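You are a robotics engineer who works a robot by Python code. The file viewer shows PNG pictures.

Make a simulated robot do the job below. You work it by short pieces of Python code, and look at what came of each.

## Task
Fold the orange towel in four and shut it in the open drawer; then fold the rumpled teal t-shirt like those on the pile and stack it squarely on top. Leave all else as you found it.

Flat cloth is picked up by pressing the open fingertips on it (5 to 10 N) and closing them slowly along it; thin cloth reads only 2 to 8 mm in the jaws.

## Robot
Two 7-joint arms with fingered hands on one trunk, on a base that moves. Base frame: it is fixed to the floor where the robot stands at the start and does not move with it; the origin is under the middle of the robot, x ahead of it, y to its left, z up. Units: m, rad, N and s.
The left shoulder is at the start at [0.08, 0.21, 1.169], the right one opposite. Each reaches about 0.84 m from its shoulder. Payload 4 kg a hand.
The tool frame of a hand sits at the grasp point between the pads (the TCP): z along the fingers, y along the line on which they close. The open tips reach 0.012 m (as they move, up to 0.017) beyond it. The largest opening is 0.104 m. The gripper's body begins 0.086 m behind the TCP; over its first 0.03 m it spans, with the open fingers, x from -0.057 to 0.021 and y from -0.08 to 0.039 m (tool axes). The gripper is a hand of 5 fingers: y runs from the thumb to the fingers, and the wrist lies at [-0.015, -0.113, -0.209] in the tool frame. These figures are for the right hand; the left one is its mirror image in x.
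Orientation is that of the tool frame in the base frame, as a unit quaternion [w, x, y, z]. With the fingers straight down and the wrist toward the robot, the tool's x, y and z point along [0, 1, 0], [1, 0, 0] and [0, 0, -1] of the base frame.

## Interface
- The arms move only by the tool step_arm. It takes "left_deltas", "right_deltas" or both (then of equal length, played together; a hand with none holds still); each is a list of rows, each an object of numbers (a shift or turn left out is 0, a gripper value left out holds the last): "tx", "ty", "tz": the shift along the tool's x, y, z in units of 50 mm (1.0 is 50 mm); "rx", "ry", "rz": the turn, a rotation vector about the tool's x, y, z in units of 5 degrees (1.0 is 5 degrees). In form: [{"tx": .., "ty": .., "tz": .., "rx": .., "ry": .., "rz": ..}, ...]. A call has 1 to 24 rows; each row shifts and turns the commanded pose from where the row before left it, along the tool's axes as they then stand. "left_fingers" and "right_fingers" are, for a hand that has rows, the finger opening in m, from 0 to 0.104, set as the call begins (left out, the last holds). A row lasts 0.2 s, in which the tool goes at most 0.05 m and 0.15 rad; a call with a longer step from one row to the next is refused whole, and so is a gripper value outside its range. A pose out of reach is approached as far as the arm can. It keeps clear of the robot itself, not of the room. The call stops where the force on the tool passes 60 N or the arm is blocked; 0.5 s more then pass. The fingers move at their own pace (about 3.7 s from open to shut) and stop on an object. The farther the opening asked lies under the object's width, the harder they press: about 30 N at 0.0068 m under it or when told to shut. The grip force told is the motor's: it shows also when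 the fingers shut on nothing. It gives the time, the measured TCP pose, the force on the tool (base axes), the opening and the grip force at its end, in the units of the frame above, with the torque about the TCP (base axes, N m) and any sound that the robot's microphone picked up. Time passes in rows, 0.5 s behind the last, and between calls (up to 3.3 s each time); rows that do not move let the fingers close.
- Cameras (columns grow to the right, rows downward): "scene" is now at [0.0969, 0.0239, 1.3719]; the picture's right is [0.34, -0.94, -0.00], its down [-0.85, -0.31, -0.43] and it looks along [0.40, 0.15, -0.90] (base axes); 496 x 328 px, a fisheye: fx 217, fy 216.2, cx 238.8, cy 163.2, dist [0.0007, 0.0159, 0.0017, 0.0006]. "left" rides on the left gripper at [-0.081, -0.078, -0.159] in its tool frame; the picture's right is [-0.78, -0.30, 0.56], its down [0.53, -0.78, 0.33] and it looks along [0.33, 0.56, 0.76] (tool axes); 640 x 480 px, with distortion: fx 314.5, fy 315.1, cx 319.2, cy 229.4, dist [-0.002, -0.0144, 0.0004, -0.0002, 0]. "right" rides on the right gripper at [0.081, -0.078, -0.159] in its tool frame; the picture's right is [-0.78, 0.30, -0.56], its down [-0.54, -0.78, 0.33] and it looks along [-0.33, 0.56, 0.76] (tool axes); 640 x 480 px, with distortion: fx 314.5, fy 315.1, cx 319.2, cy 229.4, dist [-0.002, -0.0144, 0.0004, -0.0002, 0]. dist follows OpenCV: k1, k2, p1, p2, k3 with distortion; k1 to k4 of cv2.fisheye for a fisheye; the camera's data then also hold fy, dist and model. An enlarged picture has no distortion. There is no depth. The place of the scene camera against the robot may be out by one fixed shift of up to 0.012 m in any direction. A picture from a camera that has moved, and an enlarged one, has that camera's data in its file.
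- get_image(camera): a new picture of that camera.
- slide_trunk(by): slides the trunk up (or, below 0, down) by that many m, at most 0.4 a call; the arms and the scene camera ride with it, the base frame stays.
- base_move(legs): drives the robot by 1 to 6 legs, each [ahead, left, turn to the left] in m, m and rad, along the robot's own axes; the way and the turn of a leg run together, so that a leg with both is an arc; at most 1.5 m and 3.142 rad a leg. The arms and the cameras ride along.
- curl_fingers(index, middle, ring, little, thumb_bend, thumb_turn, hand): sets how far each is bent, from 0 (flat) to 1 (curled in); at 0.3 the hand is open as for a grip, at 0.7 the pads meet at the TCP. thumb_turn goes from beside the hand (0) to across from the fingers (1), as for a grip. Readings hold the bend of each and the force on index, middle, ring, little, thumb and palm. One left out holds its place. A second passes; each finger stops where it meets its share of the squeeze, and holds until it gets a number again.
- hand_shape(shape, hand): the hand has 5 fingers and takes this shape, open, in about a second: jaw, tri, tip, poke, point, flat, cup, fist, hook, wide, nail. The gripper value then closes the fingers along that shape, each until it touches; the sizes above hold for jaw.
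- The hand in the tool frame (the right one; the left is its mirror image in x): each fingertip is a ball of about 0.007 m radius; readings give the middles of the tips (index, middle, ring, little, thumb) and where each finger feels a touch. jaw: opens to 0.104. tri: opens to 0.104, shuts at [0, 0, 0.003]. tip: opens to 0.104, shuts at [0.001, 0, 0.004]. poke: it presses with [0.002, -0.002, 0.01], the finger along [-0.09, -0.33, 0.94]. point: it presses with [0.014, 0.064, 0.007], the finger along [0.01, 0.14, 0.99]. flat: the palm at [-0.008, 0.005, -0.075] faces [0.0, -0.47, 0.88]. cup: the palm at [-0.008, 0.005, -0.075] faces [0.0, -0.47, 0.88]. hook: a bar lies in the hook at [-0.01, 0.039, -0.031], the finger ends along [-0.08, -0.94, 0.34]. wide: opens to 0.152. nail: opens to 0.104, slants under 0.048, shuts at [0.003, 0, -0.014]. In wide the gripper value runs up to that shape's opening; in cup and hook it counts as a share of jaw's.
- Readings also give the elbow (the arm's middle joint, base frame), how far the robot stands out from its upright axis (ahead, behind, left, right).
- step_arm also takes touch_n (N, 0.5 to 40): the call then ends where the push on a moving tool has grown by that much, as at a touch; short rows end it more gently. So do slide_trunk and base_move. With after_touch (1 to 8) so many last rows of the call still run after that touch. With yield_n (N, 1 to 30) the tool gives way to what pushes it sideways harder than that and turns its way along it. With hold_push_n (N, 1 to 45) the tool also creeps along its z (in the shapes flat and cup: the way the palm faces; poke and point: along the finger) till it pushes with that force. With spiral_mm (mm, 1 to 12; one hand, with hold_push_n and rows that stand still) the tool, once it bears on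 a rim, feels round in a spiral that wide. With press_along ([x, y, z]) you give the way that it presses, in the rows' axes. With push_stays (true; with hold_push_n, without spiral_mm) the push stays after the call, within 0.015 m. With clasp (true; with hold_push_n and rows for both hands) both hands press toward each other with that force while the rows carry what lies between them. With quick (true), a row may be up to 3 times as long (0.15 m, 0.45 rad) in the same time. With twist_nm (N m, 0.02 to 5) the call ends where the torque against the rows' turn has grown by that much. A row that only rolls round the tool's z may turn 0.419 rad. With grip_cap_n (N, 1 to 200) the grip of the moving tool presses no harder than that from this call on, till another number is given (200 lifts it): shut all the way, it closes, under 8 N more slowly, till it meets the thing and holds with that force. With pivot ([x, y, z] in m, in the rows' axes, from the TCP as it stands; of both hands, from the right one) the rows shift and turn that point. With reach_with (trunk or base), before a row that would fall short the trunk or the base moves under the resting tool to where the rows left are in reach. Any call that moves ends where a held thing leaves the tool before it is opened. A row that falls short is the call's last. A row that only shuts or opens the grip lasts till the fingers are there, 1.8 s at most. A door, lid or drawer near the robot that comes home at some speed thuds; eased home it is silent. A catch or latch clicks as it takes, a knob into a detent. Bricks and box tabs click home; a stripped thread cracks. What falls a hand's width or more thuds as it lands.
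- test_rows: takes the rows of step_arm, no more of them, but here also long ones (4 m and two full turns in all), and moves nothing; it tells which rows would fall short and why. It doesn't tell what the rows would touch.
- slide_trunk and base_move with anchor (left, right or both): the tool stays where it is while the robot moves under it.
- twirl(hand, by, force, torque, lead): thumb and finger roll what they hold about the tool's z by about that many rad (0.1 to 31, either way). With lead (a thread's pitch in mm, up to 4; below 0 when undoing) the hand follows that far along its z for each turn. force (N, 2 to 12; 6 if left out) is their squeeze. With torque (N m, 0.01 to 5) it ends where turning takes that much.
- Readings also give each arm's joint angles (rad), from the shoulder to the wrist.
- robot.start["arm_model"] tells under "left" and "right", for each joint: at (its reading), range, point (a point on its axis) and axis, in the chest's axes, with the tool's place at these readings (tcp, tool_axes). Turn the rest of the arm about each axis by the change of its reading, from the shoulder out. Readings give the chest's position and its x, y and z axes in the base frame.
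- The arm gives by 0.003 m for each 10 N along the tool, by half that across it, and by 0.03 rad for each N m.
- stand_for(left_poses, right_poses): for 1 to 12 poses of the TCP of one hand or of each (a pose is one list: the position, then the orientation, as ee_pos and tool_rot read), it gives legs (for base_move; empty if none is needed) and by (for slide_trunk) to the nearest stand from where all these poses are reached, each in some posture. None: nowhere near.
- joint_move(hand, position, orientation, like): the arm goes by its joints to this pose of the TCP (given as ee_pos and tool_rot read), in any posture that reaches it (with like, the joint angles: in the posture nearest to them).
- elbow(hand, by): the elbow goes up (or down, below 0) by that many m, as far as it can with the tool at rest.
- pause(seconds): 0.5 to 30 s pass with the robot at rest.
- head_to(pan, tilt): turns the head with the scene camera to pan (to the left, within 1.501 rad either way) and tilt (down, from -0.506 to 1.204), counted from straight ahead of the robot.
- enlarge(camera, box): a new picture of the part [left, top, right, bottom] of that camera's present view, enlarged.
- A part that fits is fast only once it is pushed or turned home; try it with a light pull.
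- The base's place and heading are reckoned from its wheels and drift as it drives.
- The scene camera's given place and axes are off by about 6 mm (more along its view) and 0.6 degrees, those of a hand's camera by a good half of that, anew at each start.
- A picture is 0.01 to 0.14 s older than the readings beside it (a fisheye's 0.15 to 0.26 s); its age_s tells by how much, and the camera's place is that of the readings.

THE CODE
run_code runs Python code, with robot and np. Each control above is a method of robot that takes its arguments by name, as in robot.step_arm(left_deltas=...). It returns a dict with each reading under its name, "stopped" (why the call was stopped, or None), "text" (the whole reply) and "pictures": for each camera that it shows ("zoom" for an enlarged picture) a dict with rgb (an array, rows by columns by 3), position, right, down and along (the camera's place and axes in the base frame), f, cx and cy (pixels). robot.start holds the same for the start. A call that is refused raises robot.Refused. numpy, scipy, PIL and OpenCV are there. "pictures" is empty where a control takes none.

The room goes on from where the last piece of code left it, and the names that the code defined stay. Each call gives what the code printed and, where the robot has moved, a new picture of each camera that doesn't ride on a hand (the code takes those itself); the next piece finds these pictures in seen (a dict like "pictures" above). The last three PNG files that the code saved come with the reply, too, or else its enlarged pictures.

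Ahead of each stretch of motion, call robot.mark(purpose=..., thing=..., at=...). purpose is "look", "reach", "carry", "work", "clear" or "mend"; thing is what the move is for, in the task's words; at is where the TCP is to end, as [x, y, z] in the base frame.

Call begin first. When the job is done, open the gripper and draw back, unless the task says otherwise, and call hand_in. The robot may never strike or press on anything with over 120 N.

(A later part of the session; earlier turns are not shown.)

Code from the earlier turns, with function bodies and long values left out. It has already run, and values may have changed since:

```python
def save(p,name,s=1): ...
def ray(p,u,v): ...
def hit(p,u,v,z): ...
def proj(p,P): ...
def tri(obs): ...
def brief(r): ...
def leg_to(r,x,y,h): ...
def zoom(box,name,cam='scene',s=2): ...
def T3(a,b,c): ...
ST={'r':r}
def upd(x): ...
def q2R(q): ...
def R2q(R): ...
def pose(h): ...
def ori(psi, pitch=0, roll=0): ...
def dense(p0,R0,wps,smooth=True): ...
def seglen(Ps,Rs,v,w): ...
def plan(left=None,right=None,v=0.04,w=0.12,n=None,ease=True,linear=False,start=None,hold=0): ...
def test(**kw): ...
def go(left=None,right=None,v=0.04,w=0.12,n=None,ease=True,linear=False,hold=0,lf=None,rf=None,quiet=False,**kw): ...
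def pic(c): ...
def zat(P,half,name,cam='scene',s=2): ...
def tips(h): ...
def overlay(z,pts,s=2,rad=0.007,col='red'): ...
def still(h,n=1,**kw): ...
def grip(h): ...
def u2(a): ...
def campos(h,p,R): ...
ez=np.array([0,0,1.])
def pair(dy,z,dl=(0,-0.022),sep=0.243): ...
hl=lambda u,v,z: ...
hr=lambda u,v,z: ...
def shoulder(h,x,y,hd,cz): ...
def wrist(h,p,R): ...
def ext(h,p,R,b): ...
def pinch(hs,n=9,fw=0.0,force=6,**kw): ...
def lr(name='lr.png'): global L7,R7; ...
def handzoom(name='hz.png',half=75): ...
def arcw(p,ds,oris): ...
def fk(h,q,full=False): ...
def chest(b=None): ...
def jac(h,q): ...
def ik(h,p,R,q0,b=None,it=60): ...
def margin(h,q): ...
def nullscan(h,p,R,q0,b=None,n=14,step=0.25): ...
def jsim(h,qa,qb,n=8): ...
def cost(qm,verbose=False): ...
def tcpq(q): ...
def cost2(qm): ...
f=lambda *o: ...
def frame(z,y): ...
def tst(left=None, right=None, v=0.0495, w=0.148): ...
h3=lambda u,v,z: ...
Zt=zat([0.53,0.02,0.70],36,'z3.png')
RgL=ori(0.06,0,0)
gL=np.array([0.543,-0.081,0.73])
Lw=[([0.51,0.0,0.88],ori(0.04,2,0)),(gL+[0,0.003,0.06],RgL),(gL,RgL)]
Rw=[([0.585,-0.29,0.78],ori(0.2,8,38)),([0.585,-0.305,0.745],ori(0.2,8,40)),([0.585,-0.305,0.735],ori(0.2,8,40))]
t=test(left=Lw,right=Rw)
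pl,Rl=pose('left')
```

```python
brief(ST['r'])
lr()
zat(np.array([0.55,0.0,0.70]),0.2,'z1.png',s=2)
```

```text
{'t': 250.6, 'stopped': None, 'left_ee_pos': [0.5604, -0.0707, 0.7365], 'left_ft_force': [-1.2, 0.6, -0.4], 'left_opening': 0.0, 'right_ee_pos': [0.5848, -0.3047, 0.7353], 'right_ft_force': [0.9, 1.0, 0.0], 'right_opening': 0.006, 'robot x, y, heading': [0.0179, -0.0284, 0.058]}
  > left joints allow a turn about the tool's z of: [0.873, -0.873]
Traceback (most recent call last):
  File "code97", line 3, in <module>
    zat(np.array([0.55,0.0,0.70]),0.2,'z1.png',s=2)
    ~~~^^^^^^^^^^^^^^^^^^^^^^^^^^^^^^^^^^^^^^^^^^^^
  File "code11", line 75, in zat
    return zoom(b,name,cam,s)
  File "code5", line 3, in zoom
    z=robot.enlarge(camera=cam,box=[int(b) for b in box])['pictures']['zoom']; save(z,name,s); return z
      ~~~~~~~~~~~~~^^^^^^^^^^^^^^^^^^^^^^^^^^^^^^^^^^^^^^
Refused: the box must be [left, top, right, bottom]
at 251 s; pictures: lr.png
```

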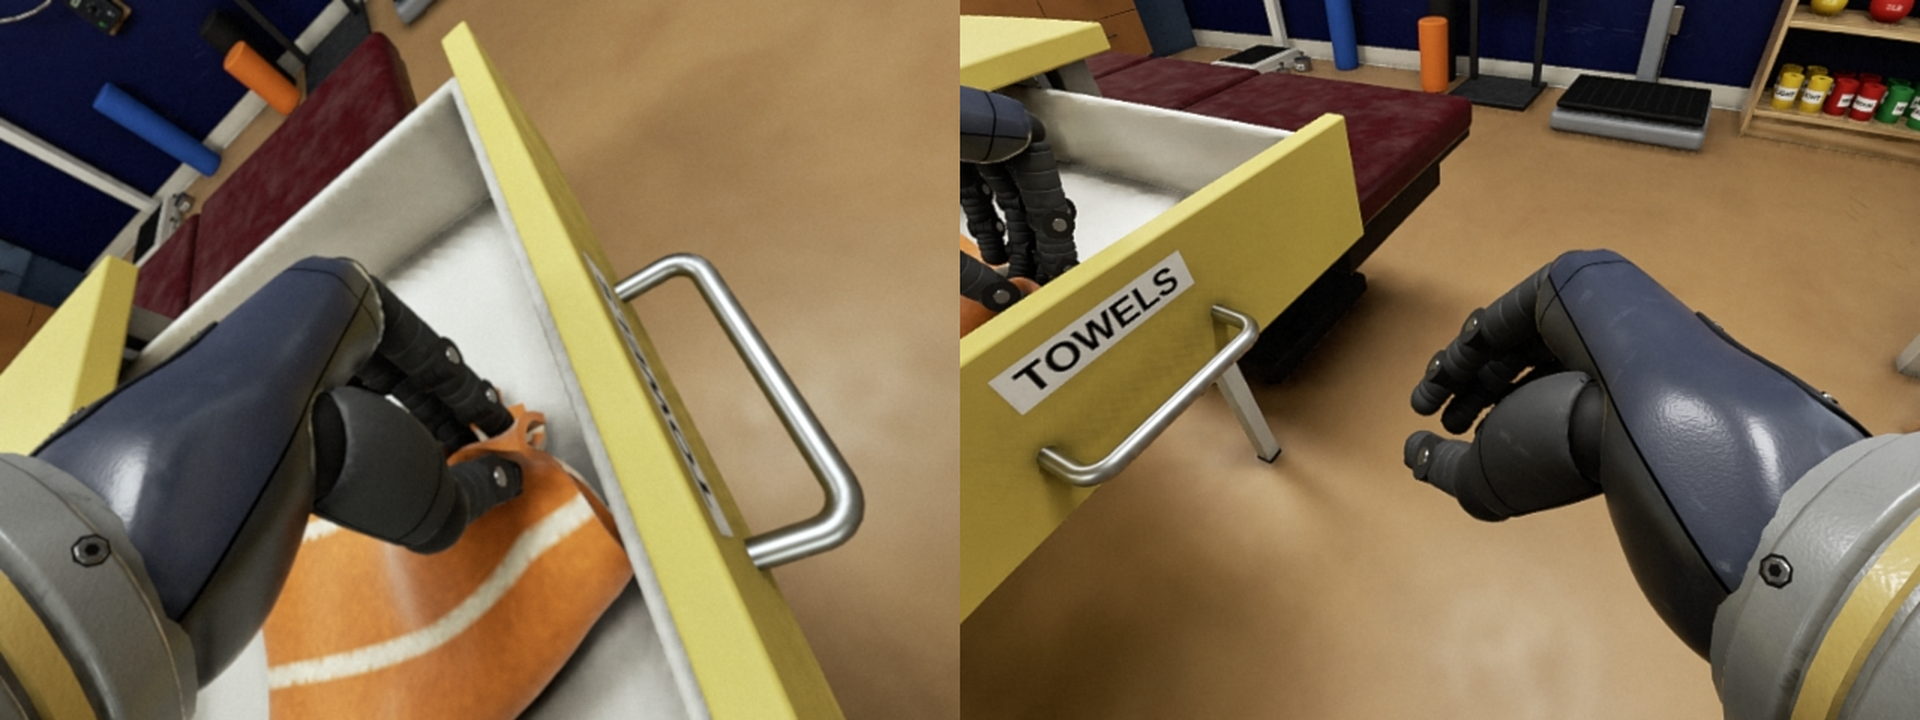

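```python
S=pic('scene'); save(S,'s.png',2)
Z=zat(np.array([0.55,0.0,0.70]),55,'z1.png',s=2)
ZL=zoom([240,200,480,380],'z2.png','left',2)
```

```text
at 251 s; pictures: s.png, z1.png, z2.png
```

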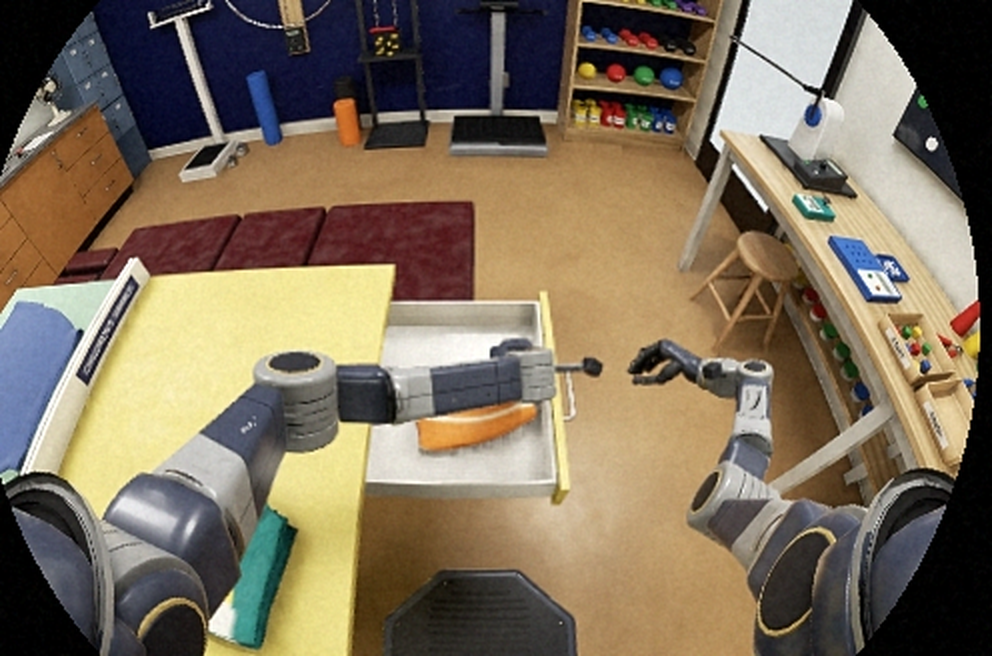

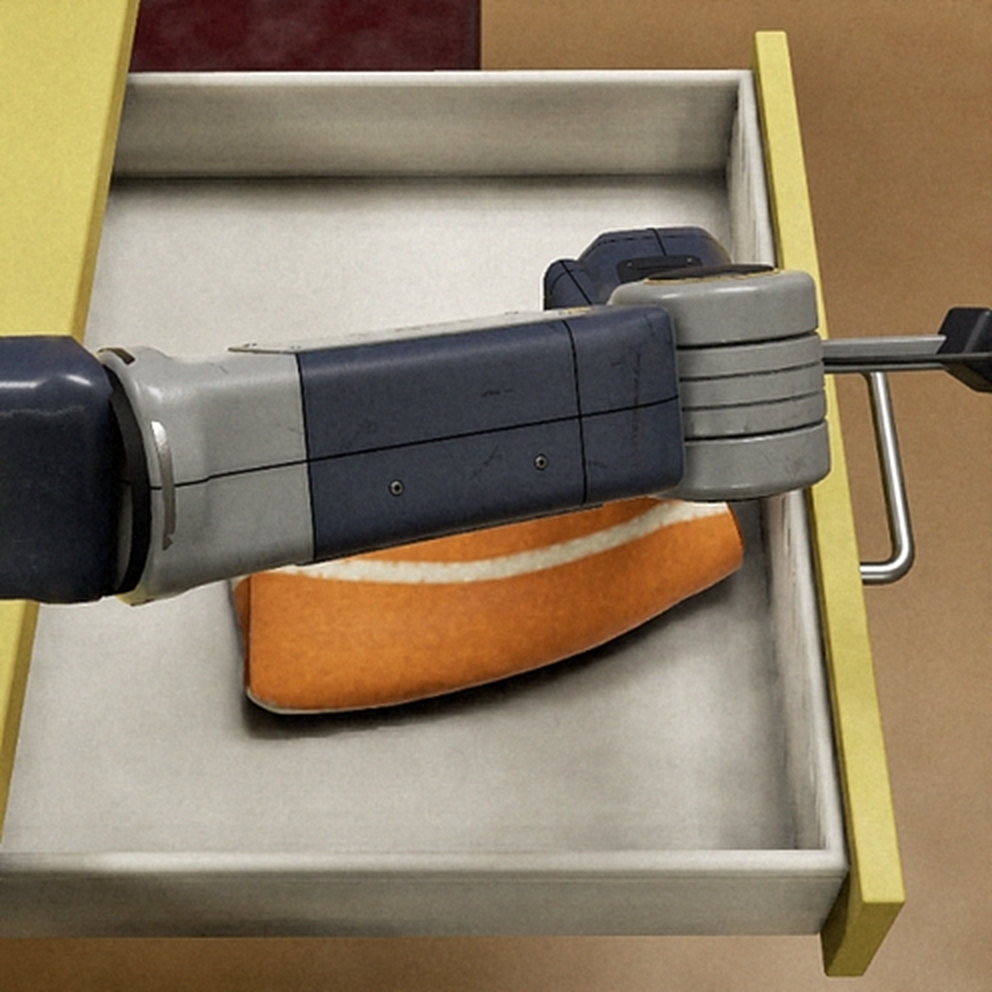

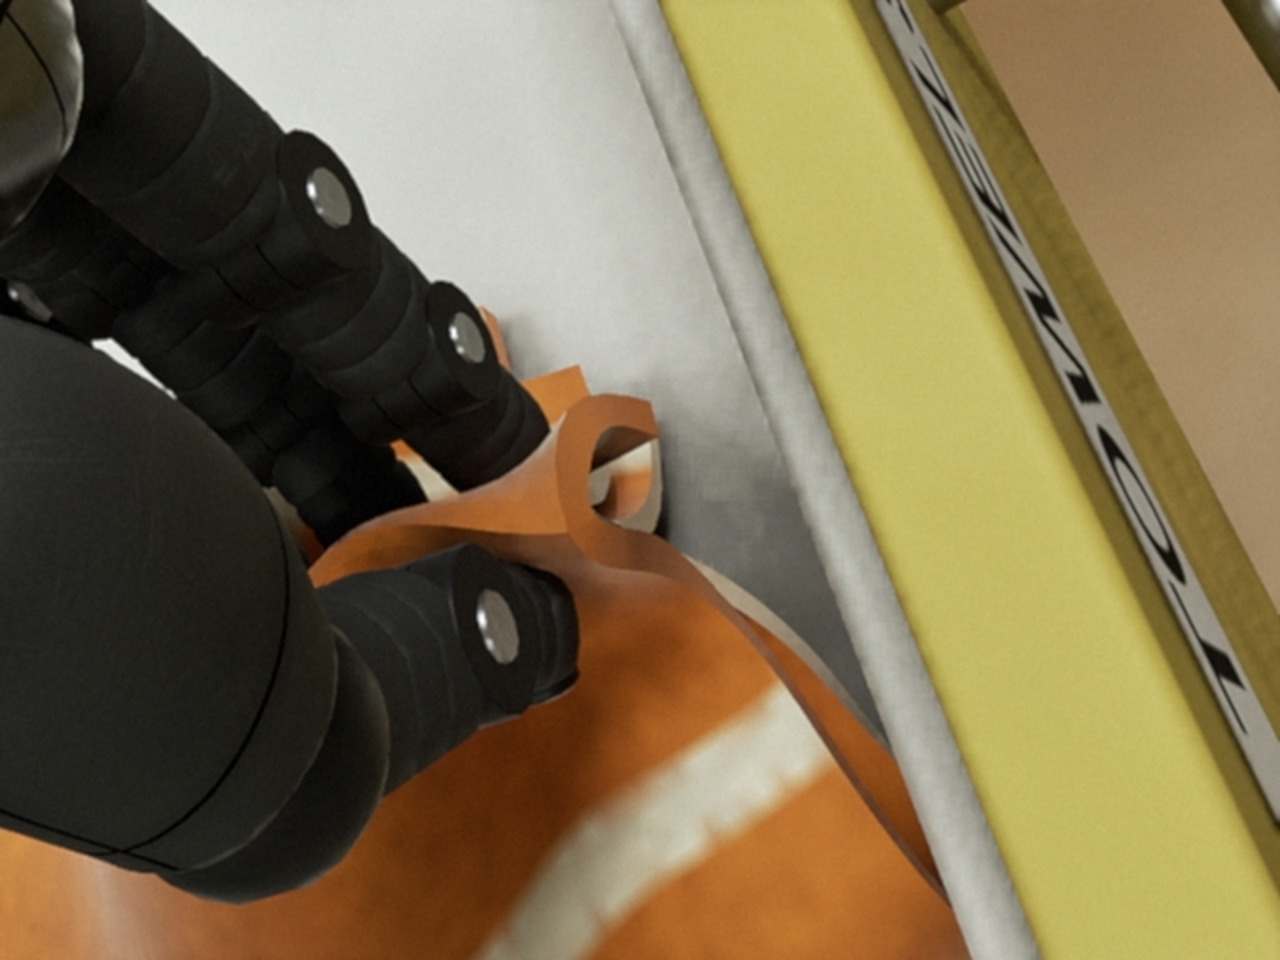

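```python
for nm,(u,v),zs in [('c1',(485,308),(0.686,0.695)),('c3',(580,367),(0.69,0.70,0.71)),('loop end',(655,410),(0.72,0.73,0.74)),('w',(660,520),(0.70,0.71,0.72))]:
    print(nm,[hit(ZL,u/2,v/2,z).round(3) for z in zs])
for nm,(u,v) in [('spine far',(250,700)),('spine near',(743,555))]:
    print(nm,[hit(Z,u/2,v/2,z).round(3) for z in (0.695,0.71)])
print(tips('left'))
```

```text
c1 [array([ 0.604, -0.055,  0.686]), array([ 0.599, -0.059,  0.695])]
c3 [array([ 0.586, -0.069,  0.69 ]), array([ 0.582, -0.074,  0.7  ]), array([ 0.577, -0.078,  0.71 ])]
loop end [array([ 0.564, -0.091,  0.72 ]), array([ 0.56 , -0.095,  0.73 ]), array([ 0.556, -0.099,  0.74 ])]
w [array([ 0.558, -0.079,  0.7  ]), array([ 0.555, -0.083,  0.71 ]), array([ 0.551, -0.088,  0.72 ])]
spine far [array([0.435, 0.103, 0.695]), array([0.43 , 0.101, 0.71 ])]
spine near [array([ 0.516, -0.111,  0.695]), array([ 0.509, -0.109,  0.71 ])]
[[ 0.56282904 -0.07602785  0.73340585]
 [ 0.5606506  -0.05725166  0.73170319]
 [ 0.55706675 -0.04249333  0.73729584]
 [ 0.55651347 -0.02864412  0.7481969 ]
 [ 0.542662   -0.07456211  0.7334492 ]]
at 251 s; pictures: none, as the robot has not moved
```

```python
p,R=pose('left')
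tgt=np.array([0.585,-0.052,0.722])
robot.mark(purpose='mend',thing='orange towel',at=tgt.tolist())
go(left=[(np.array([0.575,-0.060,0.735]),R),(tgt,R)],v=0.008)
ZL=zoom([240,200,480,380],'z2.png','left',2)
Z=zat(np.array([0.55,0.0,0.70]),55,'z1.png',s=2)
```

```text
{'t': 252.4, 'stopped': None, 'left_ee_pos': [0.585, -0.0523, 0.7223], 'left_ft_force': [-2.9, -0.6, 1.7], 'left_opening': 0.0, 'right_ee_pos': [0.5848, -0.3047, 0.7354], 'right_ft_force': [1.1, 1.0, 0.0], 'right_opening': 0.006, 'robot x, y, heading': [0.0179, -0.0284, 0.058]}
  > left joints allow a turn about the tool's z of: [0.698, -0.698]
left err [ 0.     -0.0003  0.0003] roterr 0.2 rows 7
at 252 s; pictures: scene, z2.png, z1.png
```

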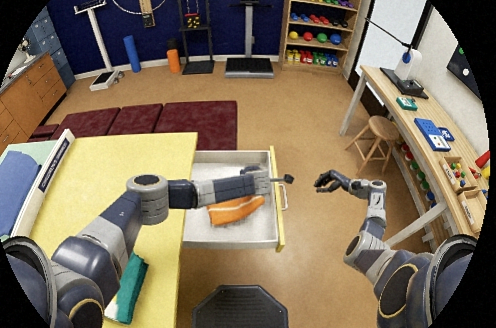

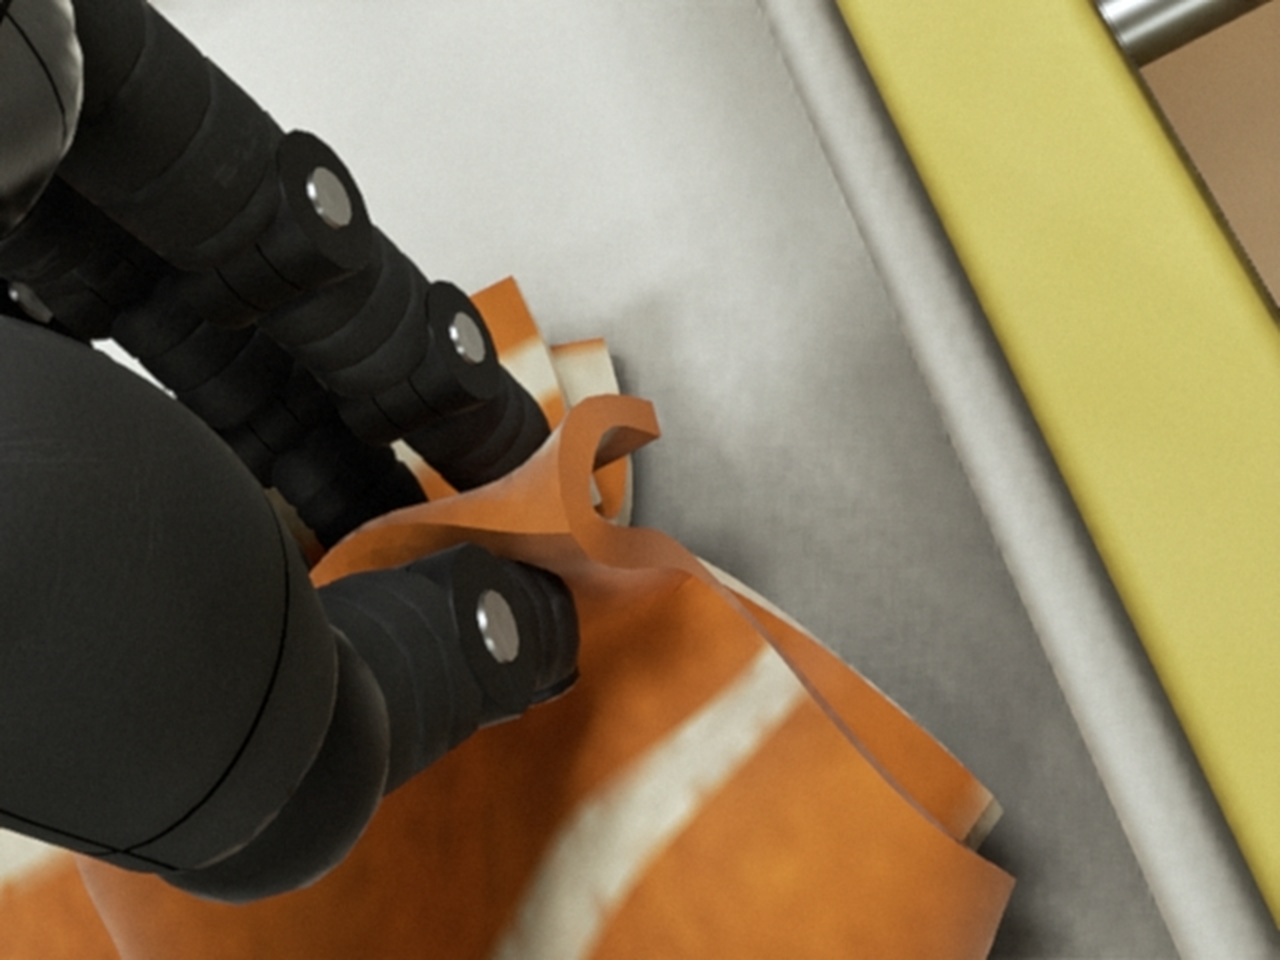

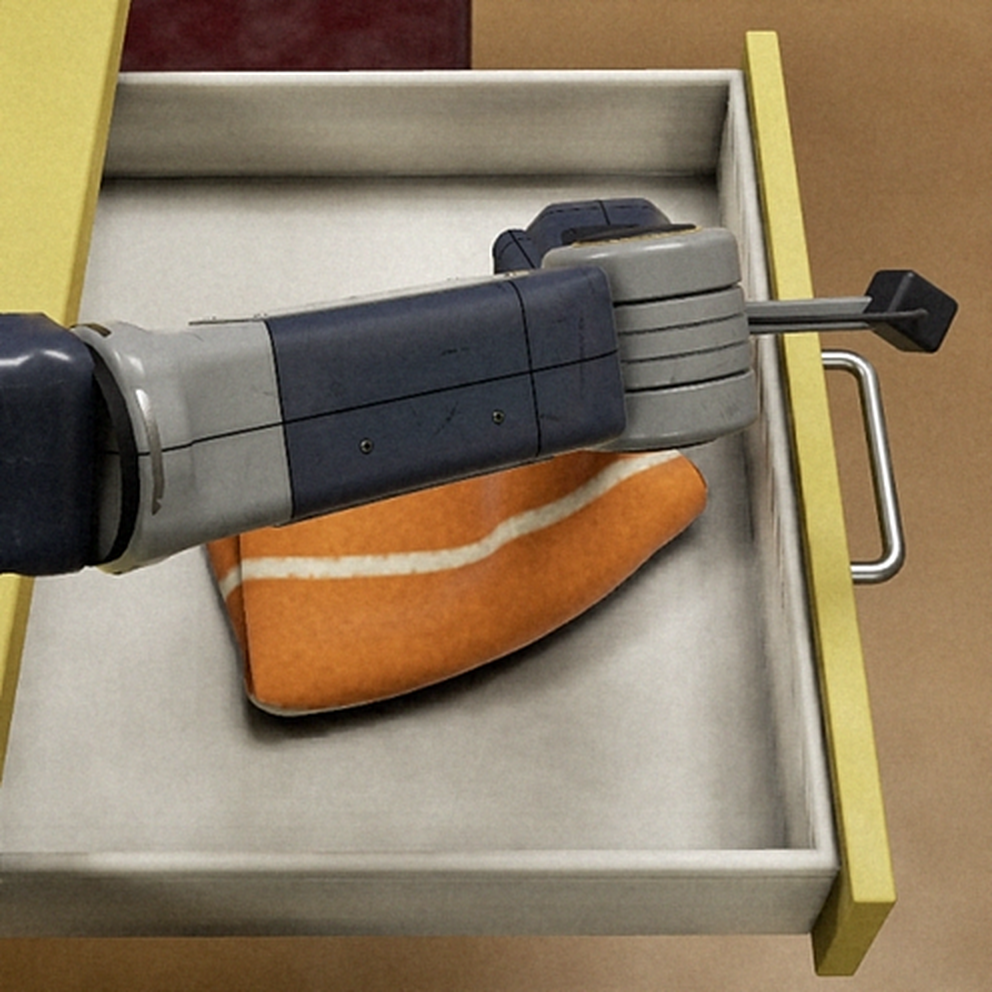

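```python
for nm,(u,v),zs in [('a',(513,278),(0.686,0.695,0.705)),('b',(605,340),(0.686,0.695,0.705)),('loop end',(655,410),(0.71,0.72,0.73)),('sp1',(1000,810),(0.69,0.70)),('sp2',(1015,880),(0.70,0.71))]:
    print(nm,[hit(ZL,u/2,v/2,z).round(3) for z in zs])
print(ST['r']['left_joints'] if 'left_joints' in ST['r'] else [k for k in ST['r']])
```

```text
a [array([ 0.623, -0.049,  0.686]), array([ 0.618, -0.054,  0.695]), array([ 0.613, -0.058,  0.705])]
b [array([ 0.608, -0.06 ,  0.686]), array([ 0.604, -0.064,  0.695]), array([ 0.6  , -0.068,  0.705])]
loop end [array([ 0.587, -0.074,  0.71 ]), array([ 0.583, -0.078,  0.72 ]), array([ 0.579, -0.082,  0.73 ])]
sp1 [array([ 0.539, -0.091,  0.69 ]), array([ 0.538, -0.094,  0.7  ])]
sp2 [array([ 0.531, -0.093,  0.7  ]), array([ 0.531, -0.096,  0.71 ])]
['stopped', 'text', 't', 'left_ee_pos', 'left_tool_rot', 'left_ft_force', 'left_wrist_torque', 'left_opening', 'left_finger_force', 'left_shape', 'left_bend', 'left_finger forces', 'left_fingertips', 'left_joint angles', 'left_elbow', 'right_ee_pos', 'right_tool_rot', 'right_ft_force', 'right_wrist_torque', 'right_opening', 'right_finger_force', 'right_shape', 'right_bend', 'right_finger forces', 'right_fingertips', 'right_joint angles', 'right_elbow', "left joints allow a turn about the tool's z of", 'trunk travel left (down, up)', 'robot x, y, heading', 'stands out', 'chest position', 'chest axes', 'head pan, tilt', 'pictures']
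at 252 s; pictures: none, as the robot has not moved
```

```python
p,R=pose('left')
robot.mark(purpose='clear',thing='orange towel',at=[0.565,-0.03,0.79])
still('left',1,left_fingers=0.06)
go(left=[(p+np.array([0,0.003,0.03]),R),(np.array([0.565,-0.03,0.79]),R)],v=0.02)
L=pic('left'); save(L,'l.png',2)
Z=zat(np.array([0.55,0.0,0.70]),55,'z1.png',s=2)
```

```text
{'t': 253.5, 'stopped': None, 'left_ee_pos': [0.585, -0.0521, 0.7224], 'left_ft_force': [-2.7, -0.3, 1.3], 'left_opening': 0.0596, 'right_ee_pos': [0.5849, -0.3047, 0.7354], 'right_ft_force': [1.0, 0.9, 0.1], 'right_opening': 0.006, 'robot x, y, heading': [0.0179, -0.0284, 0.058]}
  > left joints allow a turn about the tool's z of: [0.698, -0.698]
{'t': 255.1, 'stopped': None, 'left_ee_pos': [0.5648, -0.0295, 0.7901], 'left_ft_force': [-1.1, 1.5, -0.8], 'left_opening': 0.0598, 'right_ee_pos': [0.5849, -0.3047, 0.7353], 'right_ft_force': [1.0, 0.9, 0.0], 'right_opening': 0.006, 'robot x, y, heading': [0.0179, -0.0284, 0.058]}
  > left joints allow a turn about the tool's z of: [0.873, -1.222]
left err [-0.0002  0.0005  0.0001] roterr 0.2 rows 6
at 255 s; pictures: scene, l.png, z1.png
```

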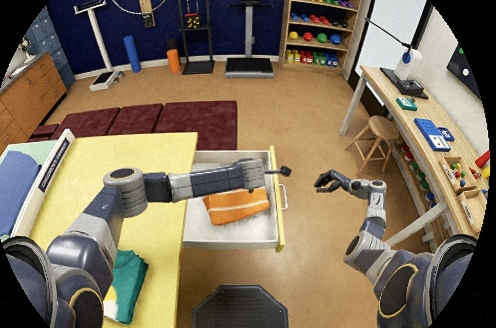

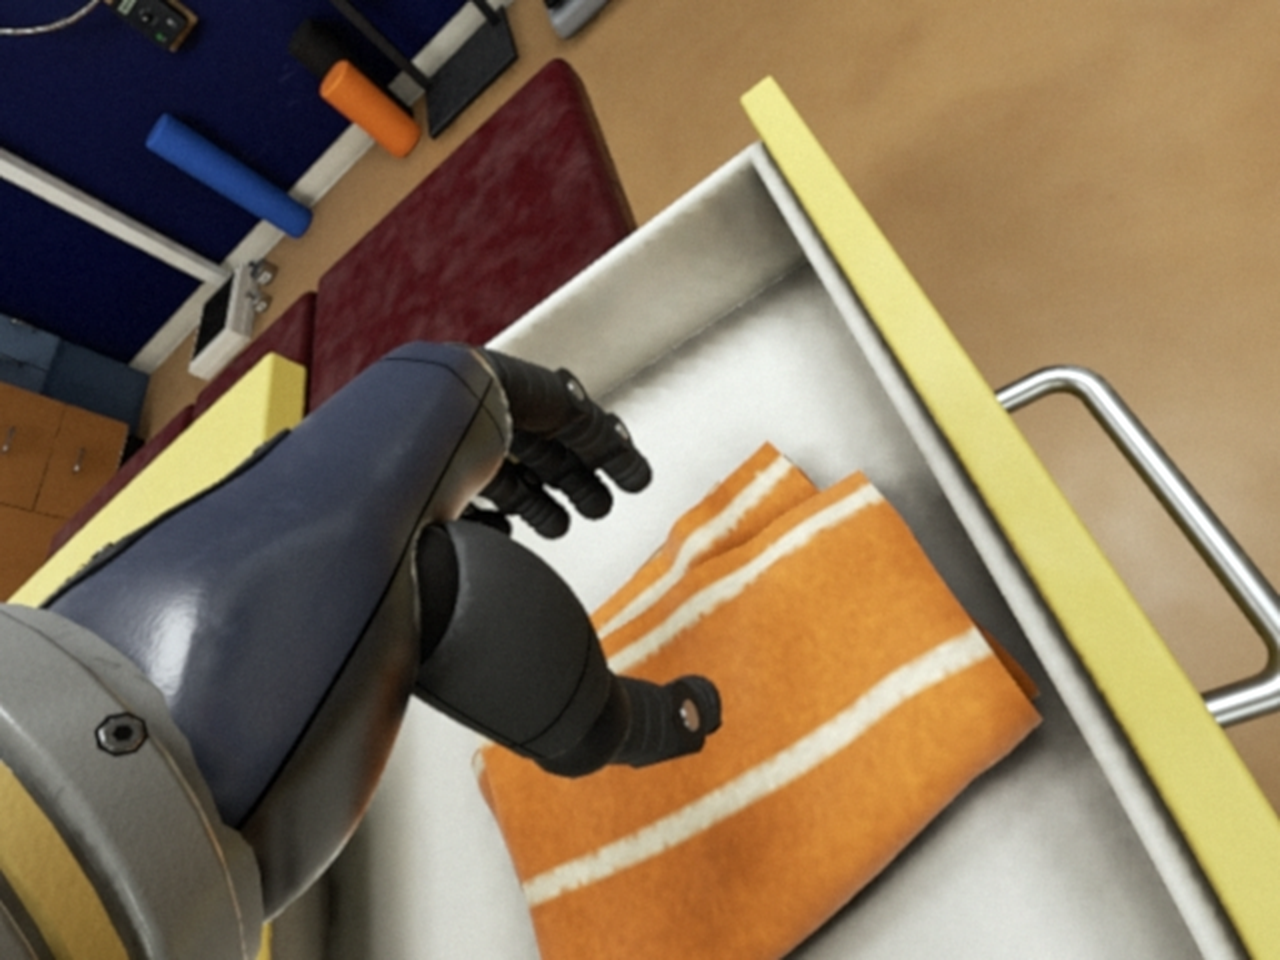

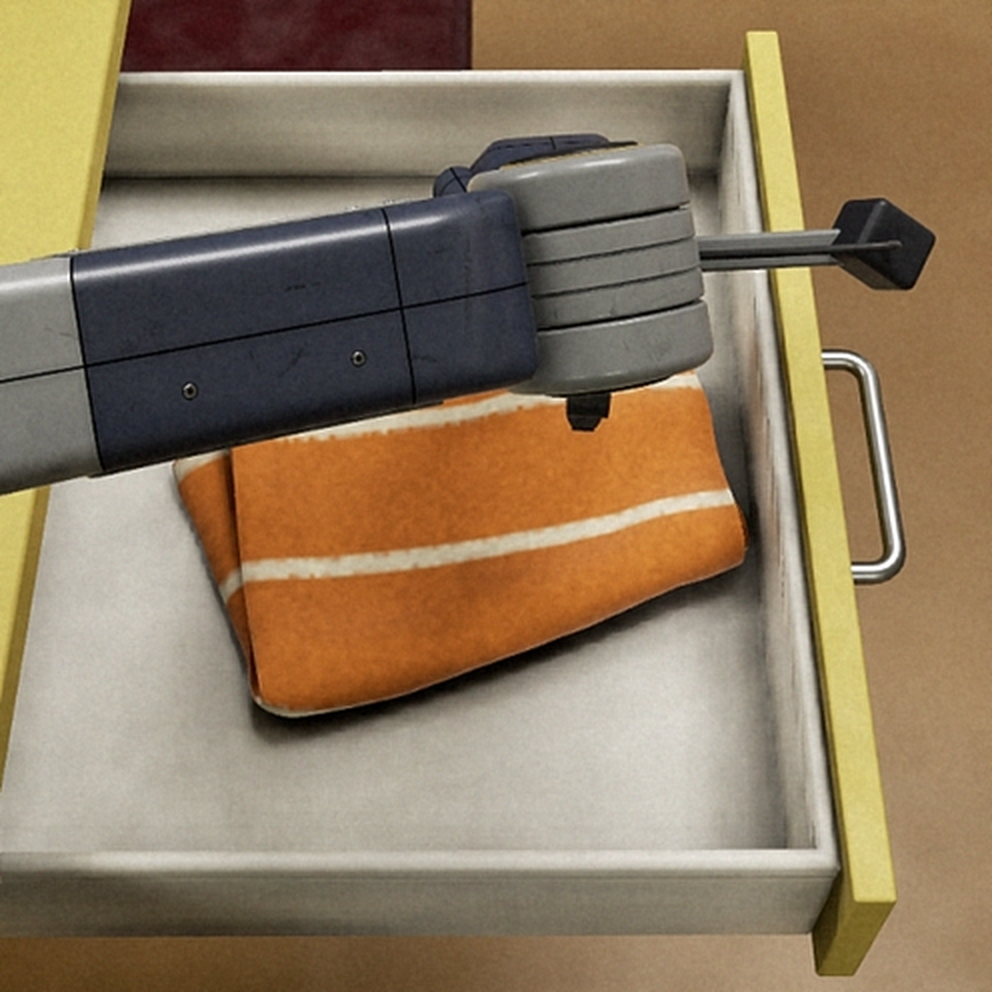

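```python
for nm,(u,v),z in [('c low',(768,443),0.69),('c top',(862,473),0.70),('c mid',(680,517),0.69),('spine near',(1040,715),0.70),('far end',(478,750),0.70)]:
    print(nm,hit(L,u/2,v/2,z).round(3))
ZL=zoom([280,200,480,350],'z2.png','left',2)
```

```text
c low [ 0.645 -0.052  0.69 ]
c top [ 0.607 -0.087  0.7  ]
c mid [0.629 0.002 0.69 ]
spine near [ 0.507 -0.108  0.7  ]
far end [0.553 0.141 0.7  ]
at 255 s; pictures: z2.png
```

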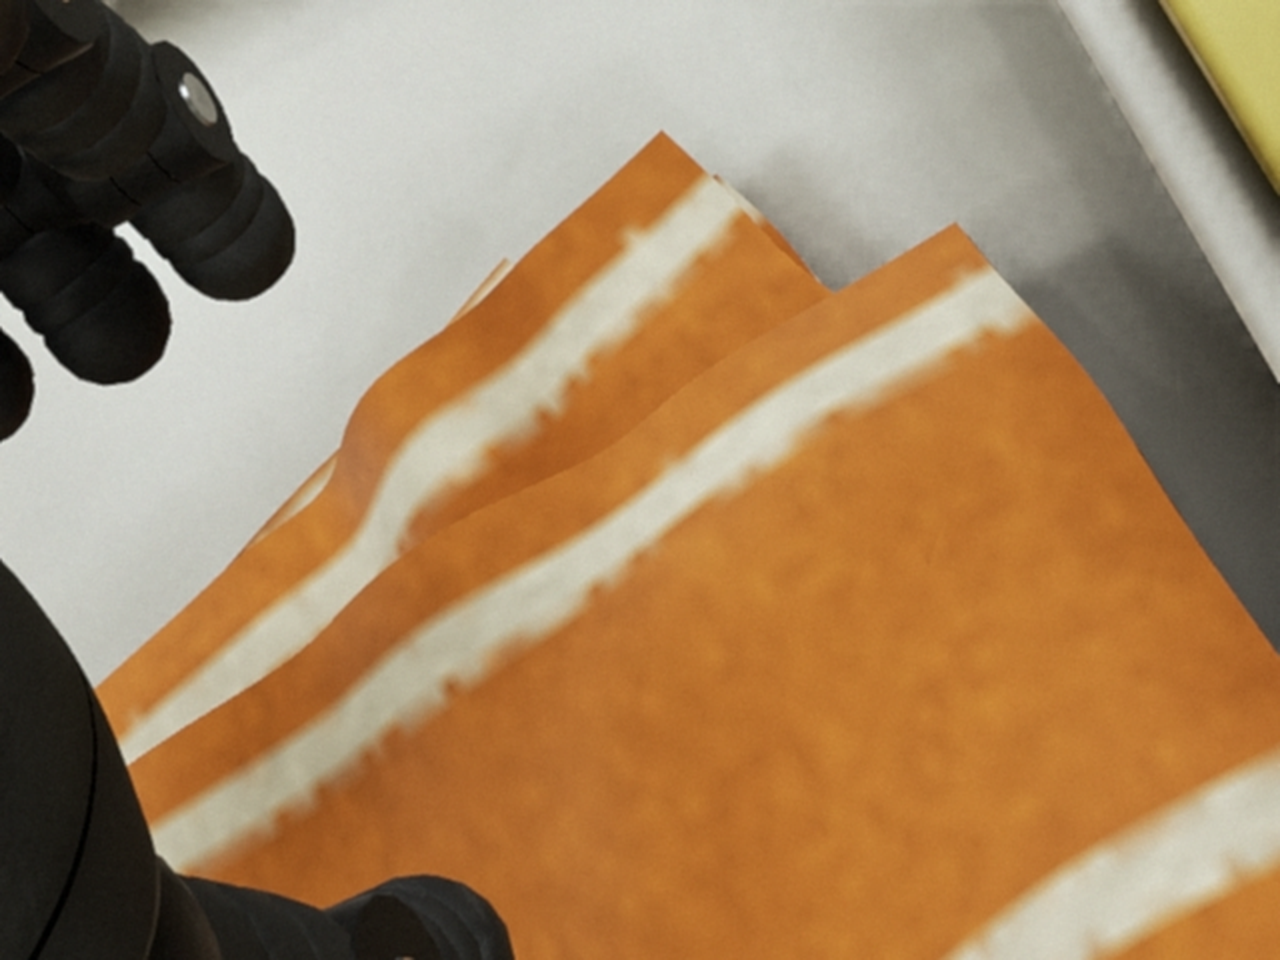

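```python
for nm,(u,v),z in [('c3',(662,131),0.694),('c2',(718,178),0.688),('c1',(505,260),0.686),('c4',(957,223),0.70),('arch',(365,395),0.703),('e3a',(450,320),0.696),('e3b',(245,550),0.696),('e3c',(100,685),0.696),('e4a',(420,545),0.70),('e4b',(620,440),0.70),('e4c',(130,765),0.70)]:
    print(nm,hit(ZL,u/2,v/2,z).round(3))
print(np.round(ST['r']['left_joint angles'],2)); p,R=pose('left'); print((R.T@(tips('left')-p).T).T.round(4))
```

```text
c3 [ 0.644 -0.053  0.694]
c2 [ 0.636 -0.057  0.688]
c1 [ 0.64  -0.021  0.686]
c4 [ 0.609 -0.087  0.7  ]
arch [ 0.621 -0.     0.703]
e3a [ 0.63  -0.014  0.696]
e3b [0.609 0.029 0.696]
e3c [0.598 0.06  0.696]
e4a [ 0.597 -0.002  0.7  ]
e4b [ 0.6   -0.035  0.7  ]
e4c [0.583 0.054 0.7  ]
[ 0.08  1.   -1.63  1.18  0.39 -1.18  1.48]
[[-0.0074  0.0367  0.0036]
 [ 0.0105  0.0378  0.0042]
 [ 0.0276  0.0389  0.0011]
 [ 0.0427  0.0394 -0.0117]
 [ 0.0011 -0.0377  0.0025]]
at 255 s; pictures: none, as the robot has not moved
```

```python
Rg=ori(0.28,-3,0)
Pg=np.array([0.602,-0.005,0.716])
wp=[(np.array([0.596,-0.009,0.745]),Rg),(Pg,Rg)]
ok=tst(left=wp+[(Pg-[0,0,0.015],Rg),(Pg+[0.02,0.02,0.0],Rg)])
if ok:
    robot.mark(purpose='mend',thing='orange towel',at=[0.602,-0.005,0.705])
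    go(left=wp,v=0.02,lf=0.046)
    ZL=zoom([240,200,480,380],'z2.png','left',2)
    print(tips('left'))
```

```text
every row is in reach
{'t': 256.6, 'stopped': None, 'left_ee_pos': [0.6019, -0.0058, 0.7155], 'left_ft_force': [-0.2, 0.6, -1.8], 'left_opening': 0.0467, 'right_ee_pos': [0.5848, -0.3046, 0.7354], 'right_ft_force': [0.9, 1.1, 0.0], 'right_opening': 0.006, 'robot x, y, heading': [0.0179, -0.0284, 0.058]}
  > left joints allow a turn about the tool's z of: [0.698, -0.524]
left err [-0.0001 -0.0008 -0.0005] roterr 0.3 rows 6
[[ 0.63207129 -0.00304158  0.71018359]
 [ 0.62686974  0.01335568  0.70924365]
 [ 0.62359425  0.02938957  0.71281793]
 [ 0.62238107  0.04511664  0.72540513]
 [ 0.57199969 -0.01443875  0.71410237]]
at 257 s; pictures: scene, z2.png
```

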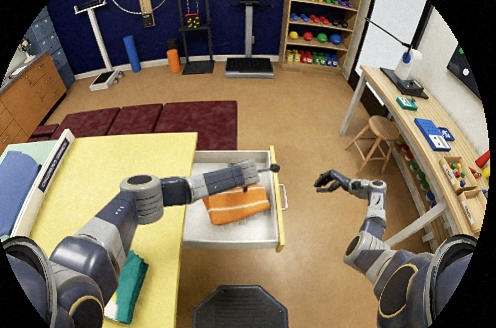

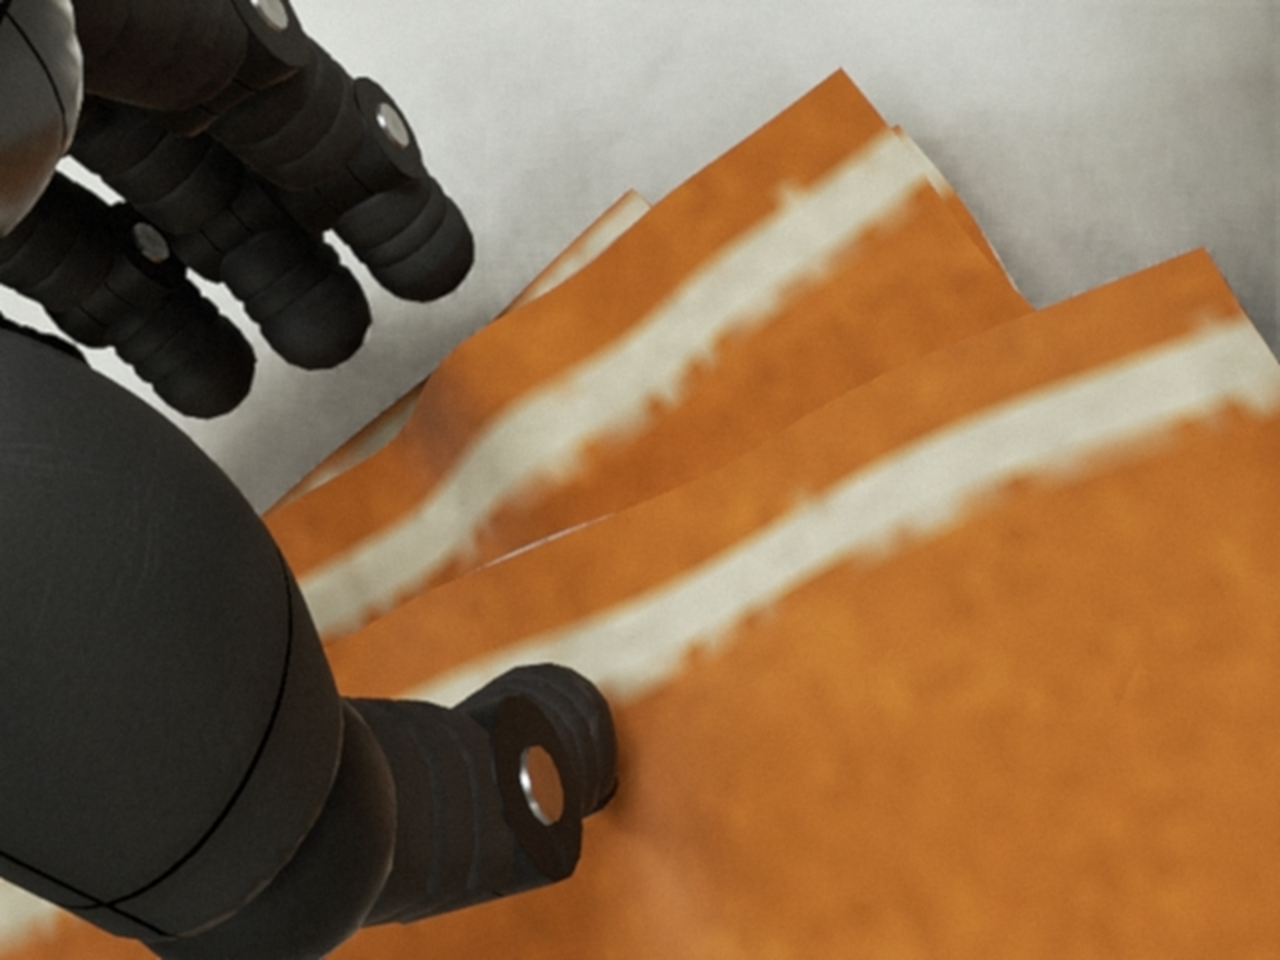

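```python
C0=np.array(L['position'])
def tri2(P0,u,v):
    d0=np.array(P0)-C0; d0/=np.linalg.norm(d0)
    C1=np.array(ZL['position']); d1=hit(ZL,u/2,v/2,0.69)-C1; d1/=np.linalg.norm(d1)
    A=np.array([d0,-d1]).T; t=np.linalg.lstsq(A,C1-C0,rcond=None)[0]
    a=C0+t[0]*d0;b=C1+t[1]*d1; return ((a+b)/2).round(4),round(float(np.linalg.norm(a-b)),4)
for nm,P0,uv in [('c3',(0.644,-0.053,0.694),(841,68)),('c2',(0.636,-0.057,0.688),(898,126)),('c1',(0.640,-0.021,0.686),(632,189)),('c4',(0.609,-0.087,0.70),(1203,247)),('arch',(0.621,0,0.703),(455,348))]:
    print(nm,tri2(P0,*uv))
```

```text
c3 (array([ 0.647 , -0.0524,  0.6886]), 0.0016)
c2 (array([ 0.6428, -0.0546,  0.6751]), 0.0014)
c1 (array([ 0.6459, -0.017 ,  0.6749]), 0.0004)
c4 (array([ 0.6109, -0.0871,  0.6963]), 0.0012)
arch (array([6.216e-01, 3.000e-04, 7.007e-01]), 0.0016)
at 257 s; pictures: none, as the robot has not moved
```

```python
p,R=pose('left'); uu=np.r_[u2(0.28)[:2],0]
go(left=[(np.r_[(p-0.005*uu)[:2],0.7025],Rg)],v=0.005,ease=False,lf=0.055,touch_n=5)
print(tips('left'))
ZL=zoom([240,200,480,380],'z2.png','left',2)
```

```text
{'t': 257.7, 'stopped': None, 'left_ee_pos': [0.5968, -0.0071, 0.7038], 'left_ft_force': [0.8, 1.4, 0.8], 'left_opening': 0.0538, 'right_ee_pos': [0.5848, -0.3047, 0.7354], 'right_ft_force': [1.0, 0.9, 0.0], 'right_opening': 0.006, 'robot x, y, heading': [0.0179, -0.0284, 0.058]}
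  > left joints allow a turn about the tool's z of: [0.698, -0.524]
left err [-0.0003  0.0001  0.0013] roterr 0.4 rows 3
[[ 0.63182235 -0.00289009  0.69764766]
 [ 0.626737    0.0118778   0.69788991]
 [ 0.62156683  0.0299361   0.7005104 ]
 [ 0.62106795  0.0444812   0.71422576]
 [ 0.56454716 -0.01661416  0.70424141]]
at 258 s; pictures: scene, z2.png
```

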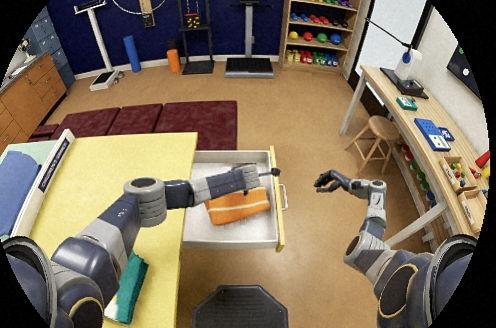

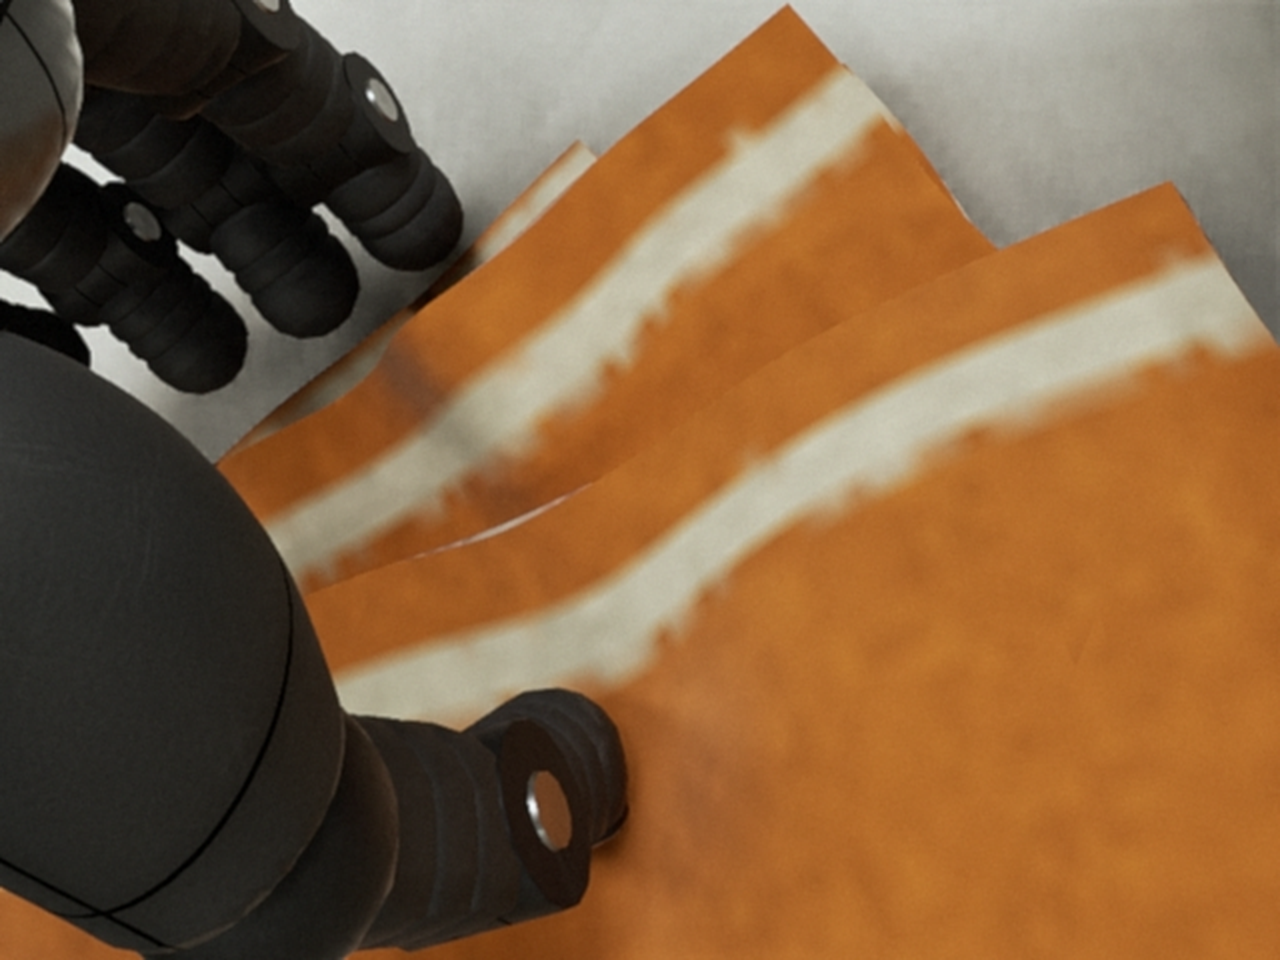

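```python
p,R=pose('left')
go(left=[(np.r_[(p-0.024*uu)[:2],0.7035],Rg)],n=8,ease=False,lf=0.0,hold=2)
print(tips('left'))
ZL=zoom([240,200,480,380],'z2.png','left',2)
```

```text
{'t': 260.2, 'stopped': None, 'left_ee_pos': [0.5757, -0.013, 0.7048], 'left_ft_force': [-0.6, 0.3, 4.4], 'left_opening': 0.0, 'right_ee_pos': [0.5848, -0.3046, 0.7354], 'right_ft_force': [1.0, 0.9, 0.1], 'right_opening': 0.006, 'robot x, y, heading': [0.0179, -0.0284, 0.058]}
  > left joints allow a turn about the tool's z of: [0.873, -0.698]
left err [0.002  0.0007 0.0013] roterr 0.3 rows 10
[[ 0.58054379 -0.0181716   0.70086525]
 [ 0.57629581 -0.00108901  0.69845072]
 [ 0.56753107  0.01408833  0.70288666]
 [ 0.56557438  0.02764346  0.71705034]
 [ 0.55833025 -0.01753657  0.70227782]]
at 261 s; pictures: scene, z2.png
```

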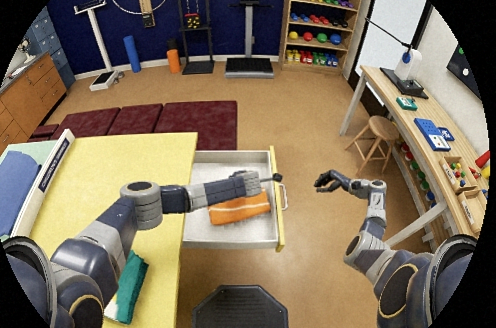

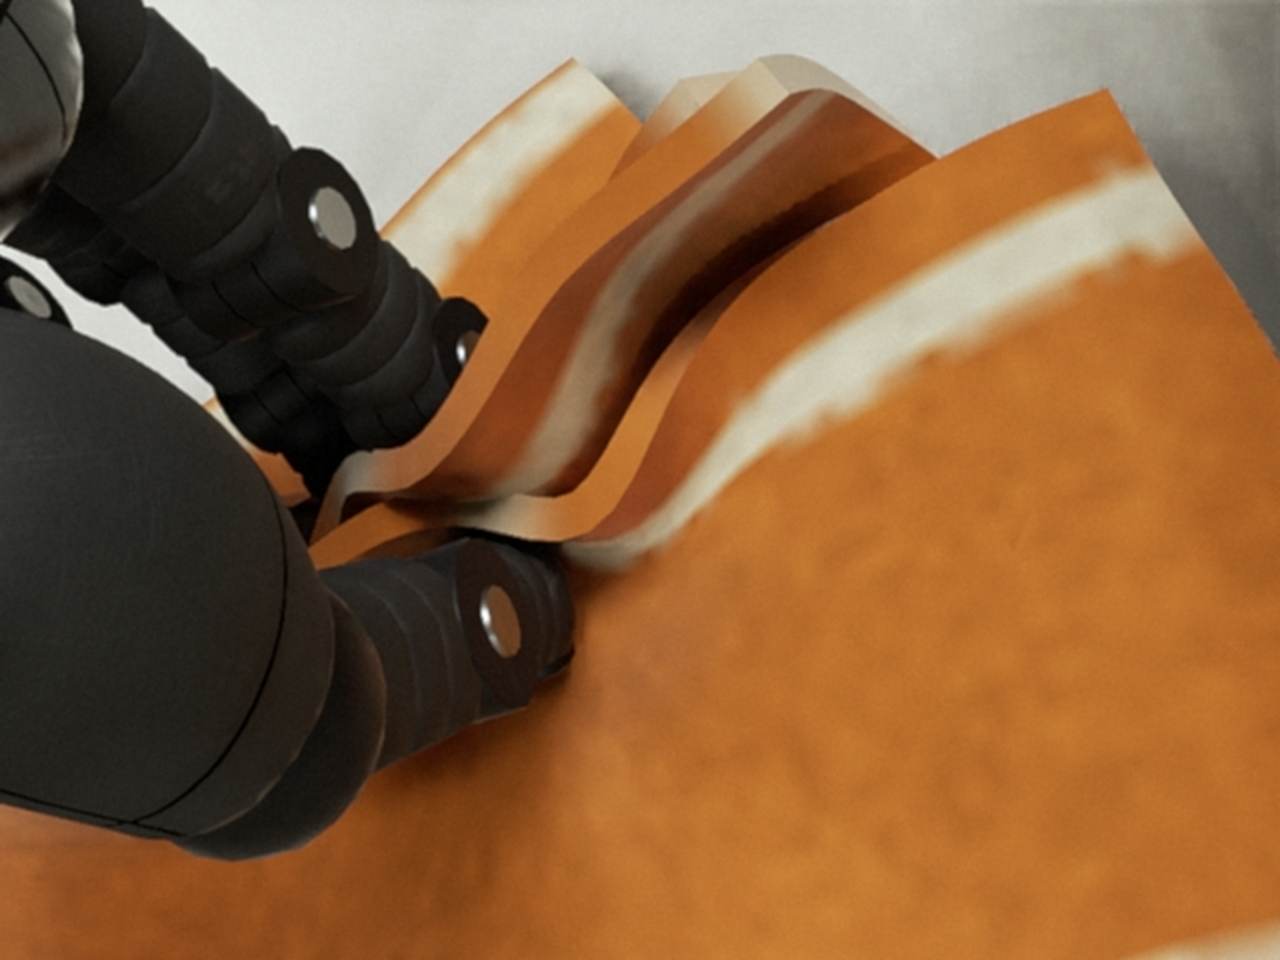

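```python
c1a=hit(ZL,573/2,60/2,0.683); print('c1',c1a.round(3))
P0,R=pose('left'); vv=np.cross(ez,uu)
robot.mark(purpose='mend',thing='orange towel',at=(P0+0.035*uu+0.02*vv+[0,0,0.008]).tolist())
go(left=[(P0+[0,0,0.025]+0.002*vv,Rg),(P0+0.004*uu+0.012*vv+[0,0,0.05],Rg)],v=0.015)
L=pic('left'); save(L,'l.png',2)
Z=zat(np.array([0.55,0.0,0.70]),55,'z1.png',s=2)
```

```text
c1 [ 0.632 -0.027  0.683]
{'t': 263.0, 'stopped': None, 'left_ee_pos': [0.5742, -0.0009, 0.7522], 'left_ft_force': [-2.0, 1.6, 0.3], 'left_opening': 0.0, 'right_ee_pos': [0.5849, -0.3047, 0.7354], 'right_ft_force': [0.9, 0.8, -0.2], 'right_opening': 0.006, 'robot x, y, heading': [0.0179, -0.0284, 0.058]}
  > left joints allow a turn about the tool's z of: [0.873, -1.047]
left err [-0.002  -0.0005 -0.0026] roterr 0.3 rows 5
at 263 s; pictures: scene, l.png, z1.png
```

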